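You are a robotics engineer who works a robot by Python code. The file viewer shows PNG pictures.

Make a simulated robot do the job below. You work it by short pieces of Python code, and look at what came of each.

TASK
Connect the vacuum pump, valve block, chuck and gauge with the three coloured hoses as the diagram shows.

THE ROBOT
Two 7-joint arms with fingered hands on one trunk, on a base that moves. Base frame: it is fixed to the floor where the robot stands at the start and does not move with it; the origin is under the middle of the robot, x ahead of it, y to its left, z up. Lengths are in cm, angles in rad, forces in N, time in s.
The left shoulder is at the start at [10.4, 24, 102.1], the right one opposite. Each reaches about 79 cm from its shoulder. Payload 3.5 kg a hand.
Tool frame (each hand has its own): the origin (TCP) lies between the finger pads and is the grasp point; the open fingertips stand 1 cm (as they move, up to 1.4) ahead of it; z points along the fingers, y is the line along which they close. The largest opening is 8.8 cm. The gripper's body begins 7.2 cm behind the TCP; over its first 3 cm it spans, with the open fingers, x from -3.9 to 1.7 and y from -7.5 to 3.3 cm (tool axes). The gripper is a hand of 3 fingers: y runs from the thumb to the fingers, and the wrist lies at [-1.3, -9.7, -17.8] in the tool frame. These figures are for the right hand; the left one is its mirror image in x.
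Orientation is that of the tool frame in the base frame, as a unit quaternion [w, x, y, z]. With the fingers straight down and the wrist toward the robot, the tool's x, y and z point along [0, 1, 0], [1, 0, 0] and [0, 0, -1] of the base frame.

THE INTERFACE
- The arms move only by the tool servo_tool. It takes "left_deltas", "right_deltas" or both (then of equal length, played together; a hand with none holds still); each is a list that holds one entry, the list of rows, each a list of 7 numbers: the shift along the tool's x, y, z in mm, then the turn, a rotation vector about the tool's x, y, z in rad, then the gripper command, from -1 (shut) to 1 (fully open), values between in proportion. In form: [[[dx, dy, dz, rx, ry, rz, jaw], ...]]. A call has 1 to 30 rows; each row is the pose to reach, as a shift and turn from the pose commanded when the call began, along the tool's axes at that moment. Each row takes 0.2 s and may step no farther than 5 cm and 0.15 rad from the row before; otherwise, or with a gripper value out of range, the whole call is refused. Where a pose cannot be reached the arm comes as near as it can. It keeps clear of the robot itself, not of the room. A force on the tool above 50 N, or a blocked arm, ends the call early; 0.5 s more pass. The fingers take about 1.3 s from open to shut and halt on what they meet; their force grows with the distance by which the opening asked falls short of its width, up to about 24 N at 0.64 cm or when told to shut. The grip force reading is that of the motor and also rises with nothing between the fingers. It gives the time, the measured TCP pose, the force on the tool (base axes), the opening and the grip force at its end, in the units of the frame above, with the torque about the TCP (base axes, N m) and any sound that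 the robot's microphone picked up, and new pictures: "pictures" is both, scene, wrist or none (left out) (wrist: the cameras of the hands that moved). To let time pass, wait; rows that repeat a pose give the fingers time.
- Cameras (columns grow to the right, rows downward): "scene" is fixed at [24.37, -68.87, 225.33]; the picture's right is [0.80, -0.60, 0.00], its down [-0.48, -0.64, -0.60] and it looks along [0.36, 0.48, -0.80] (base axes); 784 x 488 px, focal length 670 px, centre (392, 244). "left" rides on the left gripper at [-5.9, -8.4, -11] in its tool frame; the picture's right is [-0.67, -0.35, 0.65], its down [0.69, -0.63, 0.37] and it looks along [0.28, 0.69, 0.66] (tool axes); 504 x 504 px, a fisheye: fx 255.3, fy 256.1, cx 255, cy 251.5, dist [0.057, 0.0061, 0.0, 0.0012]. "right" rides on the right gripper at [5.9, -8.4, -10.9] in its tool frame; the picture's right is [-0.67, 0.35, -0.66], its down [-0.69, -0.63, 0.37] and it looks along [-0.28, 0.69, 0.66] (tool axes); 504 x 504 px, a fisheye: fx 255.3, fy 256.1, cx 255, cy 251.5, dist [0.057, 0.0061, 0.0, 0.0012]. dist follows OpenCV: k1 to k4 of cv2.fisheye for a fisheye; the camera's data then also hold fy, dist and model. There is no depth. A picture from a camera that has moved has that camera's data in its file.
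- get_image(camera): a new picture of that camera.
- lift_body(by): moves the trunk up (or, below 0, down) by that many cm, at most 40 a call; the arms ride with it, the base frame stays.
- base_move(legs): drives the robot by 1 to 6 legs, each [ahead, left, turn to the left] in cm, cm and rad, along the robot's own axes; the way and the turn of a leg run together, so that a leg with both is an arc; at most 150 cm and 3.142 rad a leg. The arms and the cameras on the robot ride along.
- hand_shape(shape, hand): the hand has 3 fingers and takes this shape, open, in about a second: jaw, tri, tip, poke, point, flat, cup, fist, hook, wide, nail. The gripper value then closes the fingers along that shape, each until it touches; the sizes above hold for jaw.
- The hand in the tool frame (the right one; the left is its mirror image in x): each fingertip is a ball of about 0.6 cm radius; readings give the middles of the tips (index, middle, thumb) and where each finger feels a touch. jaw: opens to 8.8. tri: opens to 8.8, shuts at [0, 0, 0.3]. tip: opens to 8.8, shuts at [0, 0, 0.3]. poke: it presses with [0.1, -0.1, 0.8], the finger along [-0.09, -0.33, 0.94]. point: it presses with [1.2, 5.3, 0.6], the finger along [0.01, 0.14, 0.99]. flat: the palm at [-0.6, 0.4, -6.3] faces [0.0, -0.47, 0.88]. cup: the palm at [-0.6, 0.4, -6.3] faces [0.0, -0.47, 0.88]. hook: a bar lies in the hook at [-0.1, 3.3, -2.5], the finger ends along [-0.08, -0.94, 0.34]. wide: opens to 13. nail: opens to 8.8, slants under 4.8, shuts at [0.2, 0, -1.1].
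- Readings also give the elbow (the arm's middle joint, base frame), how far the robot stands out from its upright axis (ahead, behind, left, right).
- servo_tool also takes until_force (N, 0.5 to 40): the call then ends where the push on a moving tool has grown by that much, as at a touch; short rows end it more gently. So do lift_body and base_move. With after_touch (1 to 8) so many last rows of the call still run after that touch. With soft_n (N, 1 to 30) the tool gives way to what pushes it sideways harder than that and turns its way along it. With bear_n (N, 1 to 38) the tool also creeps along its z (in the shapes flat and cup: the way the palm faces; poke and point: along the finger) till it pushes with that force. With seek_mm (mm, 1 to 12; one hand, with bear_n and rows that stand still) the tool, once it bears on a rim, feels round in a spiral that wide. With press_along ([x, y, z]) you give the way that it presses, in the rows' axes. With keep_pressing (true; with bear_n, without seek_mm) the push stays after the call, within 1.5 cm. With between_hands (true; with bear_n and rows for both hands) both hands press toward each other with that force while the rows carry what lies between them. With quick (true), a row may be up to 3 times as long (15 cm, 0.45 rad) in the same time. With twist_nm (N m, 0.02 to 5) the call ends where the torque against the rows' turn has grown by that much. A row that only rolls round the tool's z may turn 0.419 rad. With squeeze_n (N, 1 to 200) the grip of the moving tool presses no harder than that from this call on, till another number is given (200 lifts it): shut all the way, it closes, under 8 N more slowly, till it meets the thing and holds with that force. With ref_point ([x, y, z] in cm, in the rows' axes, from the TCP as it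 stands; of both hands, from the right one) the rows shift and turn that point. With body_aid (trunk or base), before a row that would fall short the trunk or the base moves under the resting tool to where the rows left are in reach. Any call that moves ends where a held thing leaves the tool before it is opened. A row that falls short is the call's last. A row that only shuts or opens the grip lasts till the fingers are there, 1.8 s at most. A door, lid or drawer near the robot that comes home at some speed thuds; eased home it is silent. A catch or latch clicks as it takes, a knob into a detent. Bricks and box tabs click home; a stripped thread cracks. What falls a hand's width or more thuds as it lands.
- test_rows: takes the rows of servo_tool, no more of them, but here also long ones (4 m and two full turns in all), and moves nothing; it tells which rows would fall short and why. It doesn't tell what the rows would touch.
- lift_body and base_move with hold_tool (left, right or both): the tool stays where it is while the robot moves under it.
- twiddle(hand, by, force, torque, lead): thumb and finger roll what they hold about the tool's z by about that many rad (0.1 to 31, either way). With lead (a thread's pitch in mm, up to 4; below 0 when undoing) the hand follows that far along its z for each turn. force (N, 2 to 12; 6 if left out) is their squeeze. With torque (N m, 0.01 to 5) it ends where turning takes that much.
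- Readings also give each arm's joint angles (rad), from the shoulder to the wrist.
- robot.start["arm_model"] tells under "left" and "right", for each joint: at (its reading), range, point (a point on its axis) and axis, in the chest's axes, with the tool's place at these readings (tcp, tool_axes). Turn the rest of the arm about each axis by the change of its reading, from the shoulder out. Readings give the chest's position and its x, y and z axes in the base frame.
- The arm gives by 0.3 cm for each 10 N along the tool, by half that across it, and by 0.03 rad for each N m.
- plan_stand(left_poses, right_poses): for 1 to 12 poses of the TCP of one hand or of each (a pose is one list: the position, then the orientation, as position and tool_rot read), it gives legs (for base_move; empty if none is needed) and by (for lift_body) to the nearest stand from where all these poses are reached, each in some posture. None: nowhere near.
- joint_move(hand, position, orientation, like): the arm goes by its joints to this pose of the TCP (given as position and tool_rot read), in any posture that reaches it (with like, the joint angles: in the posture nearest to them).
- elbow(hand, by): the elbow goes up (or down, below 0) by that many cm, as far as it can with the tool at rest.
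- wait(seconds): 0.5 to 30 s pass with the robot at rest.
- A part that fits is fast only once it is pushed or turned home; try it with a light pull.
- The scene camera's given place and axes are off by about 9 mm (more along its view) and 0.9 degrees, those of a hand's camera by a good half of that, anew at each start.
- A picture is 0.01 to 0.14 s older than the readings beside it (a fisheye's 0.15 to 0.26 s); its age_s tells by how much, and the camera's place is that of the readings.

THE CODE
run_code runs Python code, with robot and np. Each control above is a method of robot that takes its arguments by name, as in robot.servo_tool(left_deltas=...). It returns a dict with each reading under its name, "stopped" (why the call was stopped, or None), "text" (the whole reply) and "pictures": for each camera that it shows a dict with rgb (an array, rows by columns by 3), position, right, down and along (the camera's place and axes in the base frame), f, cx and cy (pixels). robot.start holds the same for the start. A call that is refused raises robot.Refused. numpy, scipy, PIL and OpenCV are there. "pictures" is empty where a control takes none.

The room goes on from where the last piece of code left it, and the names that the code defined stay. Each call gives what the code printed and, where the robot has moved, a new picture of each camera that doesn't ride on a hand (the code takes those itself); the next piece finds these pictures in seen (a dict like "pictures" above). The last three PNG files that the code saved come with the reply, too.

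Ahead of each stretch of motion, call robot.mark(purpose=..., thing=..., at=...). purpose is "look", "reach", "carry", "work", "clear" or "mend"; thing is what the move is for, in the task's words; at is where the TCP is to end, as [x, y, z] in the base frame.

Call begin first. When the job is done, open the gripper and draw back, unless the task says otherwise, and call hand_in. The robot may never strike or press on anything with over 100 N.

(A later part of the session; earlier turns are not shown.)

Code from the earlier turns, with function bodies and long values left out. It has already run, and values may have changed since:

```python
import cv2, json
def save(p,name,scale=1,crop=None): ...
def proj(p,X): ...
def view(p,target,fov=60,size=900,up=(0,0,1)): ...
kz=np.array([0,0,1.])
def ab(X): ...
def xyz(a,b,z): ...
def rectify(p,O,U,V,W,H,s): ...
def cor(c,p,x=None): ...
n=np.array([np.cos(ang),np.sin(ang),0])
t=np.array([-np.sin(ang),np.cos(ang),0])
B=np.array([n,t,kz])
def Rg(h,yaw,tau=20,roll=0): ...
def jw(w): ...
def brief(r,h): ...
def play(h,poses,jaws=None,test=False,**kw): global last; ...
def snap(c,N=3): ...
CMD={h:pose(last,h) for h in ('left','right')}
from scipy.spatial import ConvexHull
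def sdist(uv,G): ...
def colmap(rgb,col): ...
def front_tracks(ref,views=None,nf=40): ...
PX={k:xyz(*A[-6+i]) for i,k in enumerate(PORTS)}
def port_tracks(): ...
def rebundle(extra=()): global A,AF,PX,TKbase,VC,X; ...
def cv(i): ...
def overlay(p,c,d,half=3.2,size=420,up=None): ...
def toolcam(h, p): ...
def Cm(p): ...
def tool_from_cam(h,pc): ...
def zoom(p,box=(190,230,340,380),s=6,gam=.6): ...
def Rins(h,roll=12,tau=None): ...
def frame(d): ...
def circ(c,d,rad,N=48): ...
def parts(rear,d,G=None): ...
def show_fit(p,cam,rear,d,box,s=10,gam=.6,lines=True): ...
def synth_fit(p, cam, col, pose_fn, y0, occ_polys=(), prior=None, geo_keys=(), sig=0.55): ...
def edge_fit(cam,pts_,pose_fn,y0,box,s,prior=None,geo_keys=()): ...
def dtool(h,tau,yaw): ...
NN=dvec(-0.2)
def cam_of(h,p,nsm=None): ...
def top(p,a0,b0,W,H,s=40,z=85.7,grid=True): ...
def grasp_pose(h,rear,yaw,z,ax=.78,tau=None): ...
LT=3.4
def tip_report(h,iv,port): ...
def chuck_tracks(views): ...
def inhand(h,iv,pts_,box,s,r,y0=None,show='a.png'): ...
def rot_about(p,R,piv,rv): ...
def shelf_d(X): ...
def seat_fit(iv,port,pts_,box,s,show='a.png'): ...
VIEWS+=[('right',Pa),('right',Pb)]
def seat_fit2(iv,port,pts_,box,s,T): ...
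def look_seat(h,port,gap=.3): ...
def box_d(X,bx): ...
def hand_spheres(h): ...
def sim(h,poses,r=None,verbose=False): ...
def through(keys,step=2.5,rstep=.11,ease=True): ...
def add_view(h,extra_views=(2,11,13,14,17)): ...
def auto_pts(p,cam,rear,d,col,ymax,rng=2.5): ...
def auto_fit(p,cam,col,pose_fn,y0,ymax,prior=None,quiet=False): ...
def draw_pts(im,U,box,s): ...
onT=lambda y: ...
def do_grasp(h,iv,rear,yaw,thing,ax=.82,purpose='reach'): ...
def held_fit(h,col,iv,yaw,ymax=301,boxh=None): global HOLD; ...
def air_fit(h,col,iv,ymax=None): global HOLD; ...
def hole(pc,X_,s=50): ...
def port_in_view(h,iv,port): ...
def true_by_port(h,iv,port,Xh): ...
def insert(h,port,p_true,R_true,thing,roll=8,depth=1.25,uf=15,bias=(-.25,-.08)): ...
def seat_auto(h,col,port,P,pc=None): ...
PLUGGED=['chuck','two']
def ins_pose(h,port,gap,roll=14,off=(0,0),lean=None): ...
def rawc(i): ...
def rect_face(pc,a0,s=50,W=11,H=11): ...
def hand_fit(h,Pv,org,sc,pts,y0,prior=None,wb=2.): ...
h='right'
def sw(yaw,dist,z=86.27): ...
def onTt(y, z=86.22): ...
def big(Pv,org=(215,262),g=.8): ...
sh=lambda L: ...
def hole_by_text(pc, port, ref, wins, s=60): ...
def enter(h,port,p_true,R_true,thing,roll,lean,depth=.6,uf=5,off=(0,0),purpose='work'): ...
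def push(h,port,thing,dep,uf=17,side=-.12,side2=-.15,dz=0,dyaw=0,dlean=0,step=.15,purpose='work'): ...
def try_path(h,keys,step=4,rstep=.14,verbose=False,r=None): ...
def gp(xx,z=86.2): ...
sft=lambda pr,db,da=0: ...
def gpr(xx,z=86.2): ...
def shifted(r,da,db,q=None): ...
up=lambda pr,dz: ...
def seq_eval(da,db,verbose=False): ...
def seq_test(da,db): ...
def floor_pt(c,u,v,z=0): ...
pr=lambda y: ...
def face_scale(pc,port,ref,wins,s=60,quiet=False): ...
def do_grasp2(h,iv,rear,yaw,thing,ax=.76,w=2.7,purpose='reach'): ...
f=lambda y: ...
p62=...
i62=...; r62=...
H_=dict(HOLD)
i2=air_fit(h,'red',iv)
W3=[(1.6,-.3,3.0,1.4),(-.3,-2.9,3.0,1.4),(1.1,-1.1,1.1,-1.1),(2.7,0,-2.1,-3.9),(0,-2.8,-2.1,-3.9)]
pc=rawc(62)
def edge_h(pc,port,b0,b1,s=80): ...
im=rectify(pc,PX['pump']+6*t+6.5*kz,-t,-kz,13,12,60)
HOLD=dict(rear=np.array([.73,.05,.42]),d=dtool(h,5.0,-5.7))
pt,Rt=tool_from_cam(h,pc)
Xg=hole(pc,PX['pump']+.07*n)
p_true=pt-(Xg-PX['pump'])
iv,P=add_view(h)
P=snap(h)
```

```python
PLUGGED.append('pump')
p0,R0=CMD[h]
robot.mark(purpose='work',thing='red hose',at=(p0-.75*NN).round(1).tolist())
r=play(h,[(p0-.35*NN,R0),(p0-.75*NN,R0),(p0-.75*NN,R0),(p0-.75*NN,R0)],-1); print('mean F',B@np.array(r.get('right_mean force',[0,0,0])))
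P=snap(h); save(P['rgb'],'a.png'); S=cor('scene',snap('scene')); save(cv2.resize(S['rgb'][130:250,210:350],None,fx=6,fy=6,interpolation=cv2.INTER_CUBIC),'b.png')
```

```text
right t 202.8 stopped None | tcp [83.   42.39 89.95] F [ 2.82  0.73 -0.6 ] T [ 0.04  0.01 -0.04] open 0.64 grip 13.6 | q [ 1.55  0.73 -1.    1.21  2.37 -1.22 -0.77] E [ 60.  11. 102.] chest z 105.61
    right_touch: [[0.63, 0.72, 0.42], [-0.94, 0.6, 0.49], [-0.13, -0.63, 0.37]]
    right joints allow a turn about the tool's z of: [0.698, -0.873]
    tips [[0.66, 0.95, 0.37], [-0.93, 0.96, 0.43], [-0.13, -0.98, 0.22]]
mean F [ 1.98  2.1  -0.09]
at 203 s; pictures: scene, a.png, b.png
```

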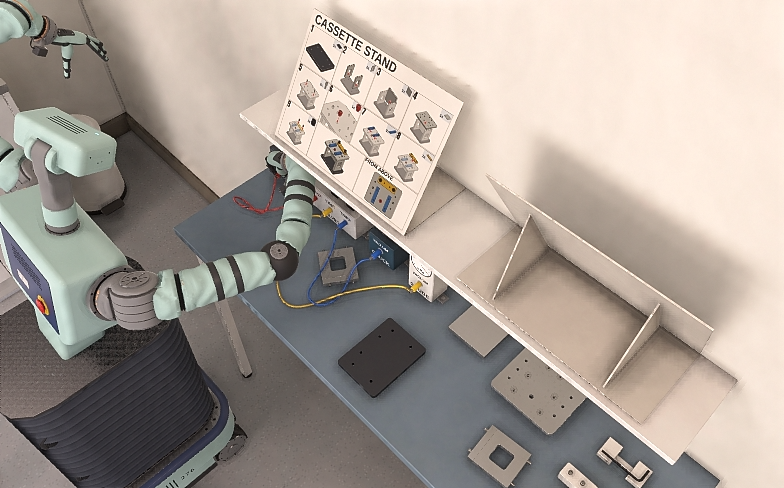

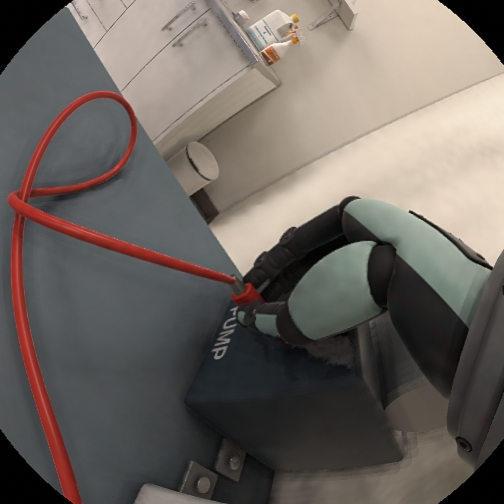

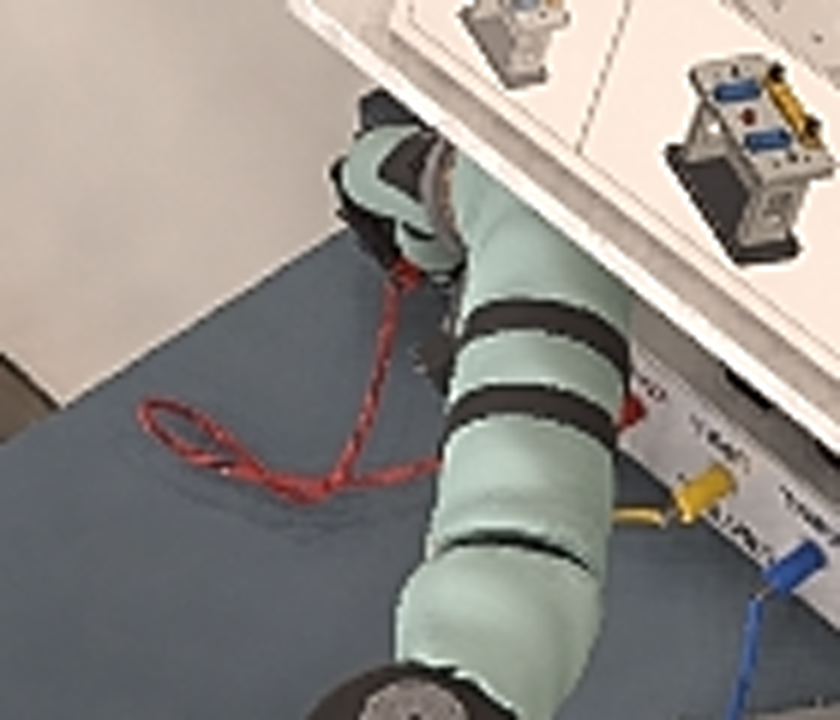

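```python
p0,R0=CMD[h]
rel=[(p0+.1*NN+.1*t,R0),(p0-.2*NN+.1*t-.8*R0[:,2],R0)]
keys=[rel[-1],(xyz(80.8,42.0,92.6),Rg(h,-5,9,21)),(xyz(75,40.5,94.2),Rg(h,-8,7,21)),(xyz(66,33,99),Rg(h,-25,6,12)),(xyz(60,18,106),Rg(h,-50,5,4))]
ps=rel+through(keys,step=3.0,rstep=.11)
jaws=[jw(2.7)]*6+list(np.linspace(jw(2.7),1,len(ps)-6))
sim(h,ps); tr=play(h,ps,jaws,test=True)
if 'every row' in tr['text']:
    robot.mark(purpose='clear',thing='red hose',at=ps[-1][0].round(1).tolist())
    r=play(h,ps,jaws)
    iv,P=add_view(h); save(cv2.resize(P['rgb'],None,fx=2,fy=2,interpolation=cv2.INTER_CUBIC),'a.png')
    S=cor('scene',snap('scene')); save(top(S,92,55,75,45,14),'b.png')
```

```text
sim: rows 18 shelf 2.3 box (np.float64(0.38), 'pump', 9, 0) other arm 38.8 ik 0.00 elbow zmin 102 jmargin 0.11 end E [ 31.  -8. 116.] W [ 51.  11. 123.] q [ 1.8   2.05 -0.99  2.35  2.38 -1.24  0.47]
18 every row is in reach
right fingertips at the last pose, as now bent (base frame): [[57.2, 26.7, 105.4], [58.3, 25.7, 105.5], [56.3, 24.7, 105.5]]
right t 206.9 stopped None | tcp [ 59.9   17.88 106.04] F [0.5  0.74 0.5 ] T [ 0.03 -0.03  0.06] open 8.05 grip 0.0 | q [ 1.78  2.05 -0.97  2.36  2.36 -1.22  0.47] E [ 30.  -8. 117.] chest z 105.4
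    right joints allow a turn about the tool's z of: [1.396, -0.698]
    tips [[0.52, 4.97, 0.2], [-0.97, 5.03, 0.44], [0.05, -5.1, 0.14]]
view 64 tracks 3 true tcp [ 60.05  17.86 105.93] true-cmd [ 0.05 -0.14 -0.07] rot [-0.06 -0.44  0.17]
at 207 s; pictures: scene, a.png, b.png
```

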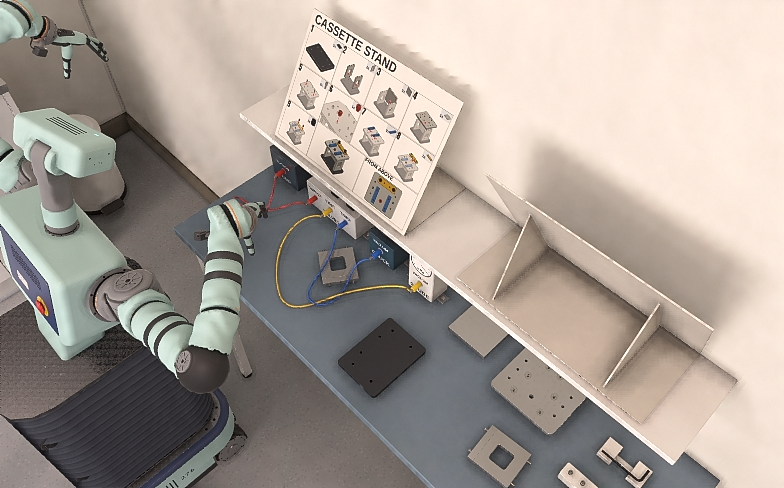

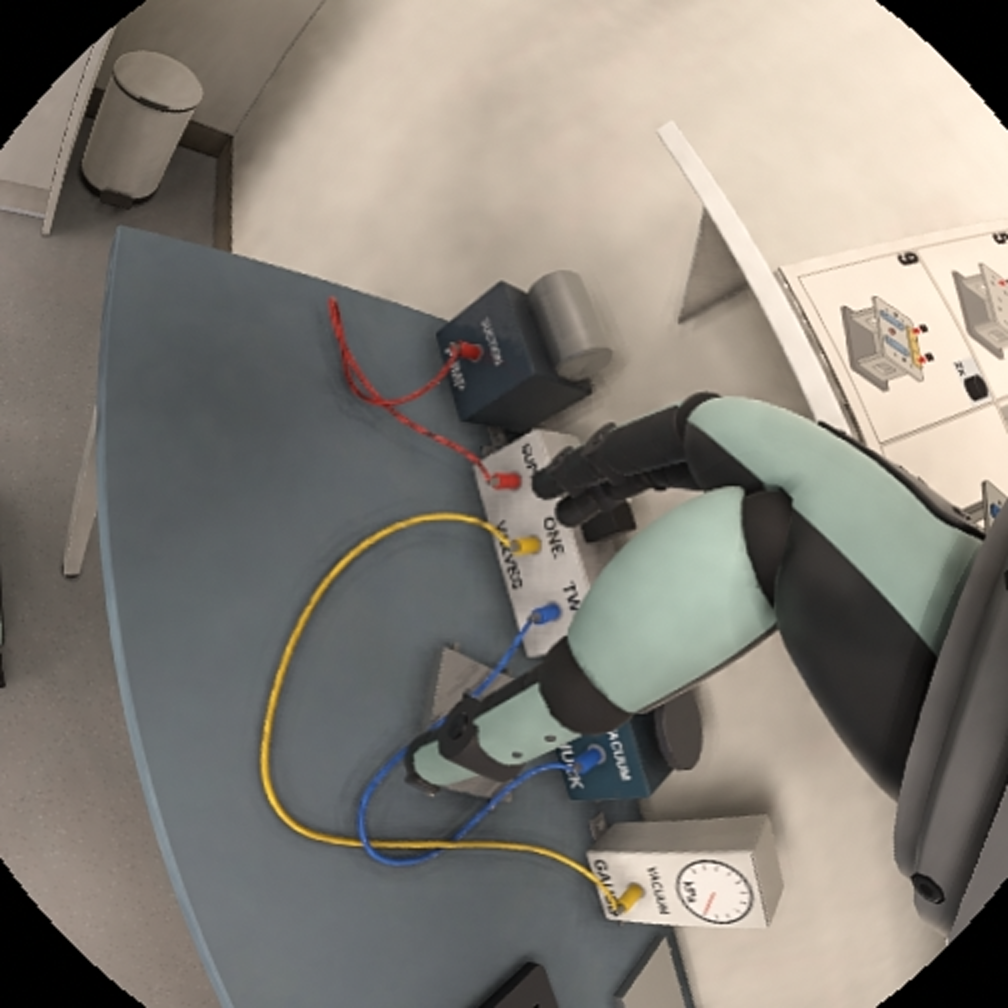

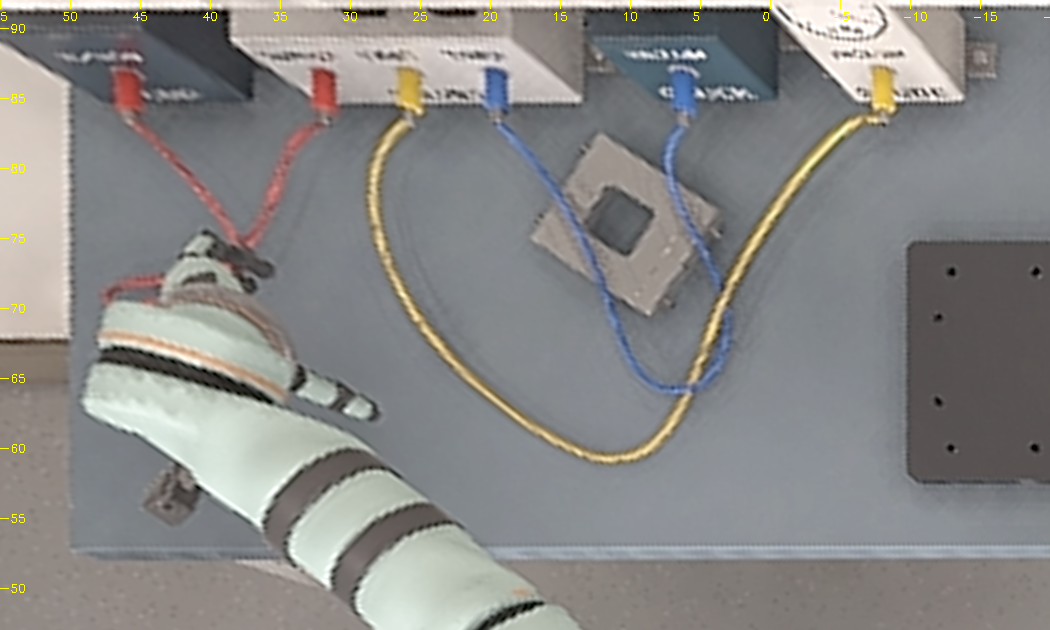

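```python
pc=cv(iv); ims=[]
for k in ('pump','sup','one','two','chuck','gauge'):
    c_=PX[k]-1.5*NN; dist=np.linalg.norm(c_-pc['position']); v=view(pc,c_,np.degrees(2*np.arctan(3/dist)),300,up=kz)
    im=np.clip(255*(v['rgb']/255.)**.7,0,255).astype(np.uint8); uv=proj(v,parts(PX[k]-2.6*NN,NN)['sl']); cv2.polylines(im,[uv[ConvexHull(uv).vertices].astype(np.int32)],True,(255,255,255),1); cv2.putText(im,k,(4,16),0,.6,(0,255,0),1); ims.append(im)
save(np.vstack([np.hstack(ims[:3]),np.hstack(ims[3:])]),'a.png')
s0=robot.start['pictures']['scene']['rgb']; s1=S['rgb']
save(np.vstack([np.hstack([s0,s1]),np.hstack([np.clip(3*np.abs(s0.astype(int)-s1),0,255).astype(np.uint8),np.zeros_like(s0)])]),'b.png')
save(np.hstack([cv2.resize(VIEWS[i][1]['rgb'],None,fx=1.8,fy=1.8,interpolation=cv2.INTER_CUBIC) for i in (6,7)]),'c.png')
```

```text
at 207 s; pictures: a.png, b.png, c.png
```

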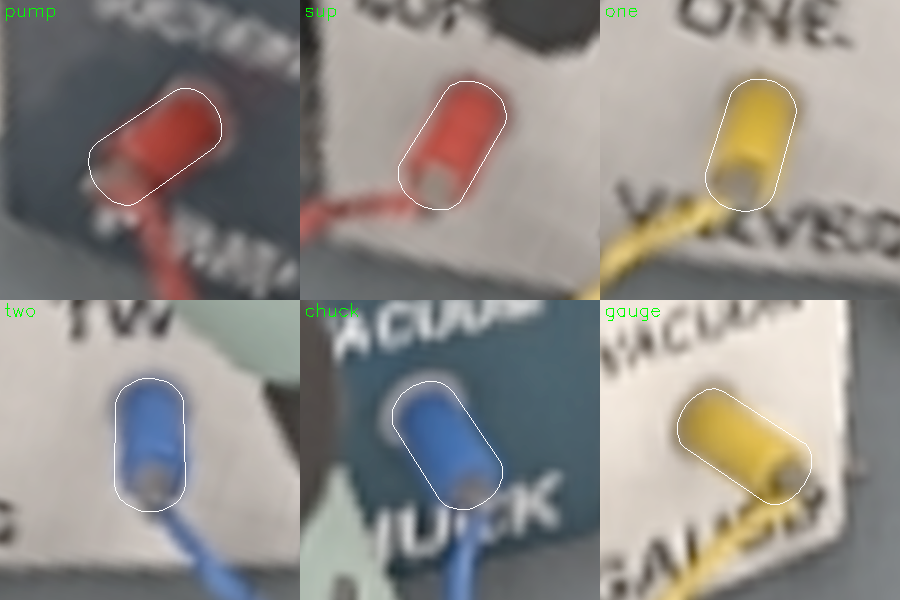

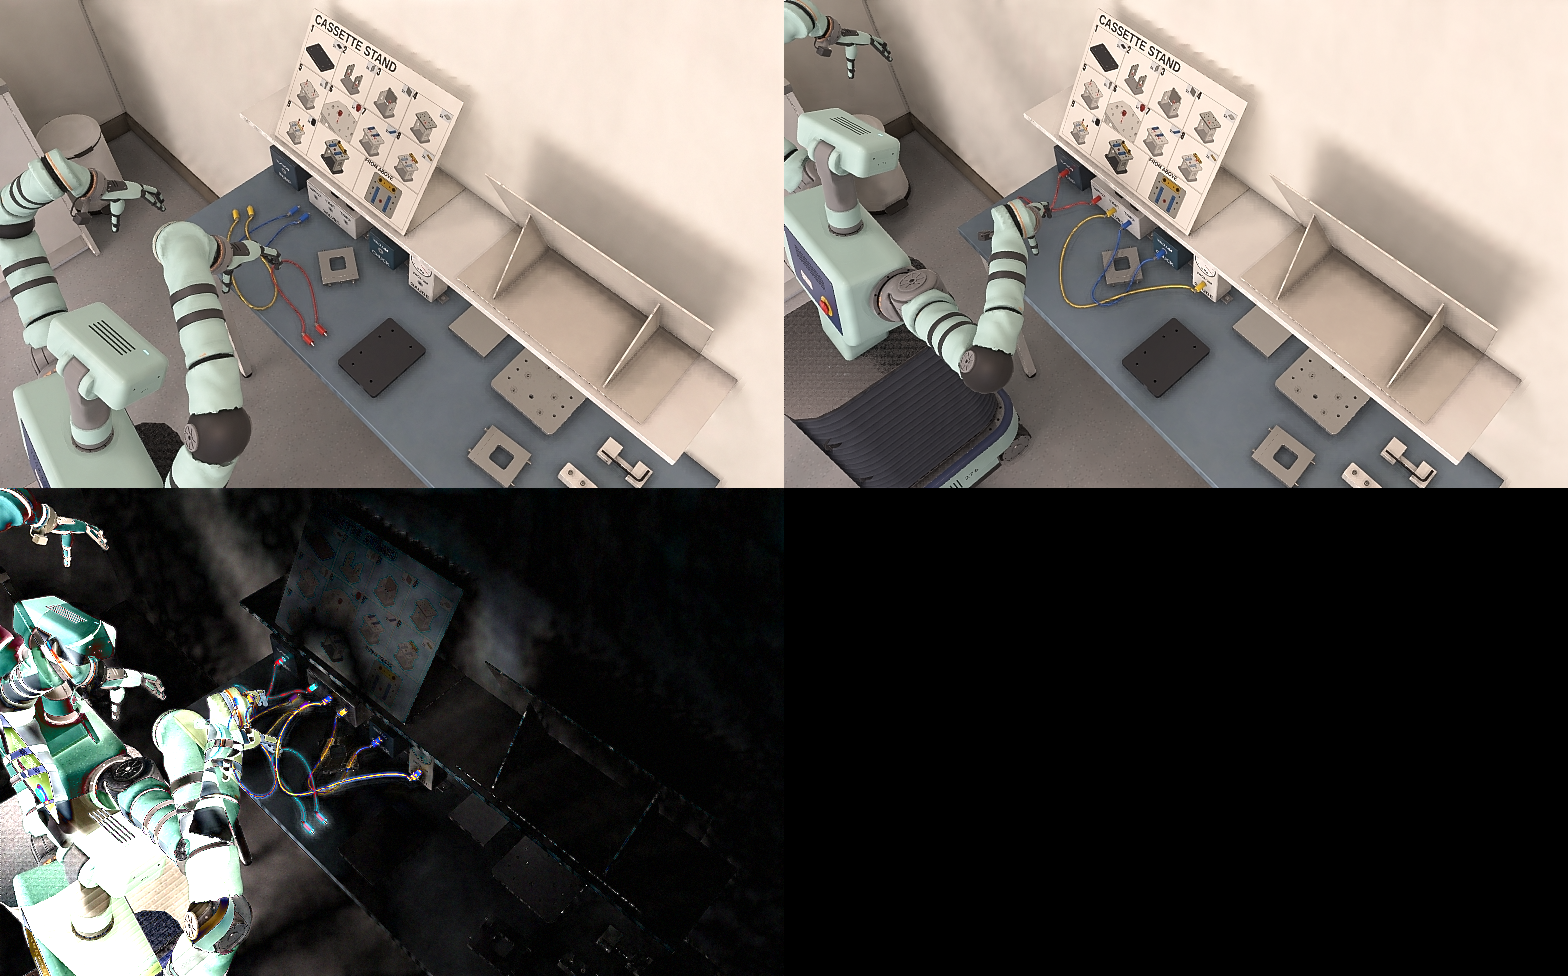

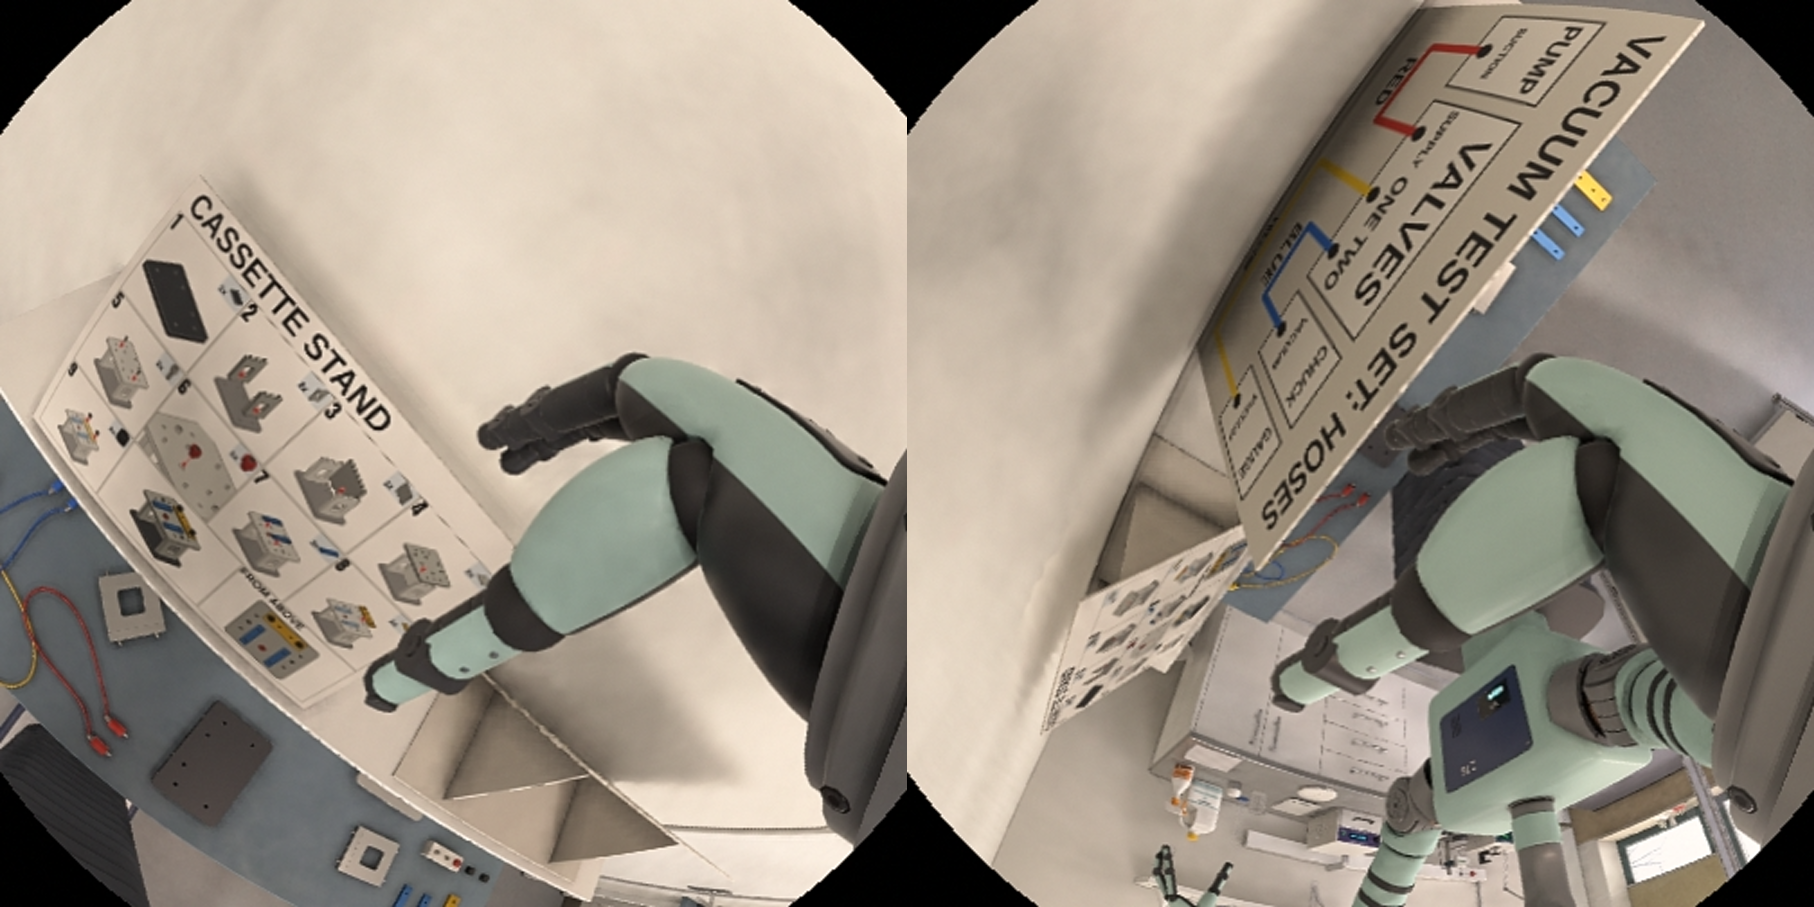

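Request:
hand_in()

```text
Handed in.
```

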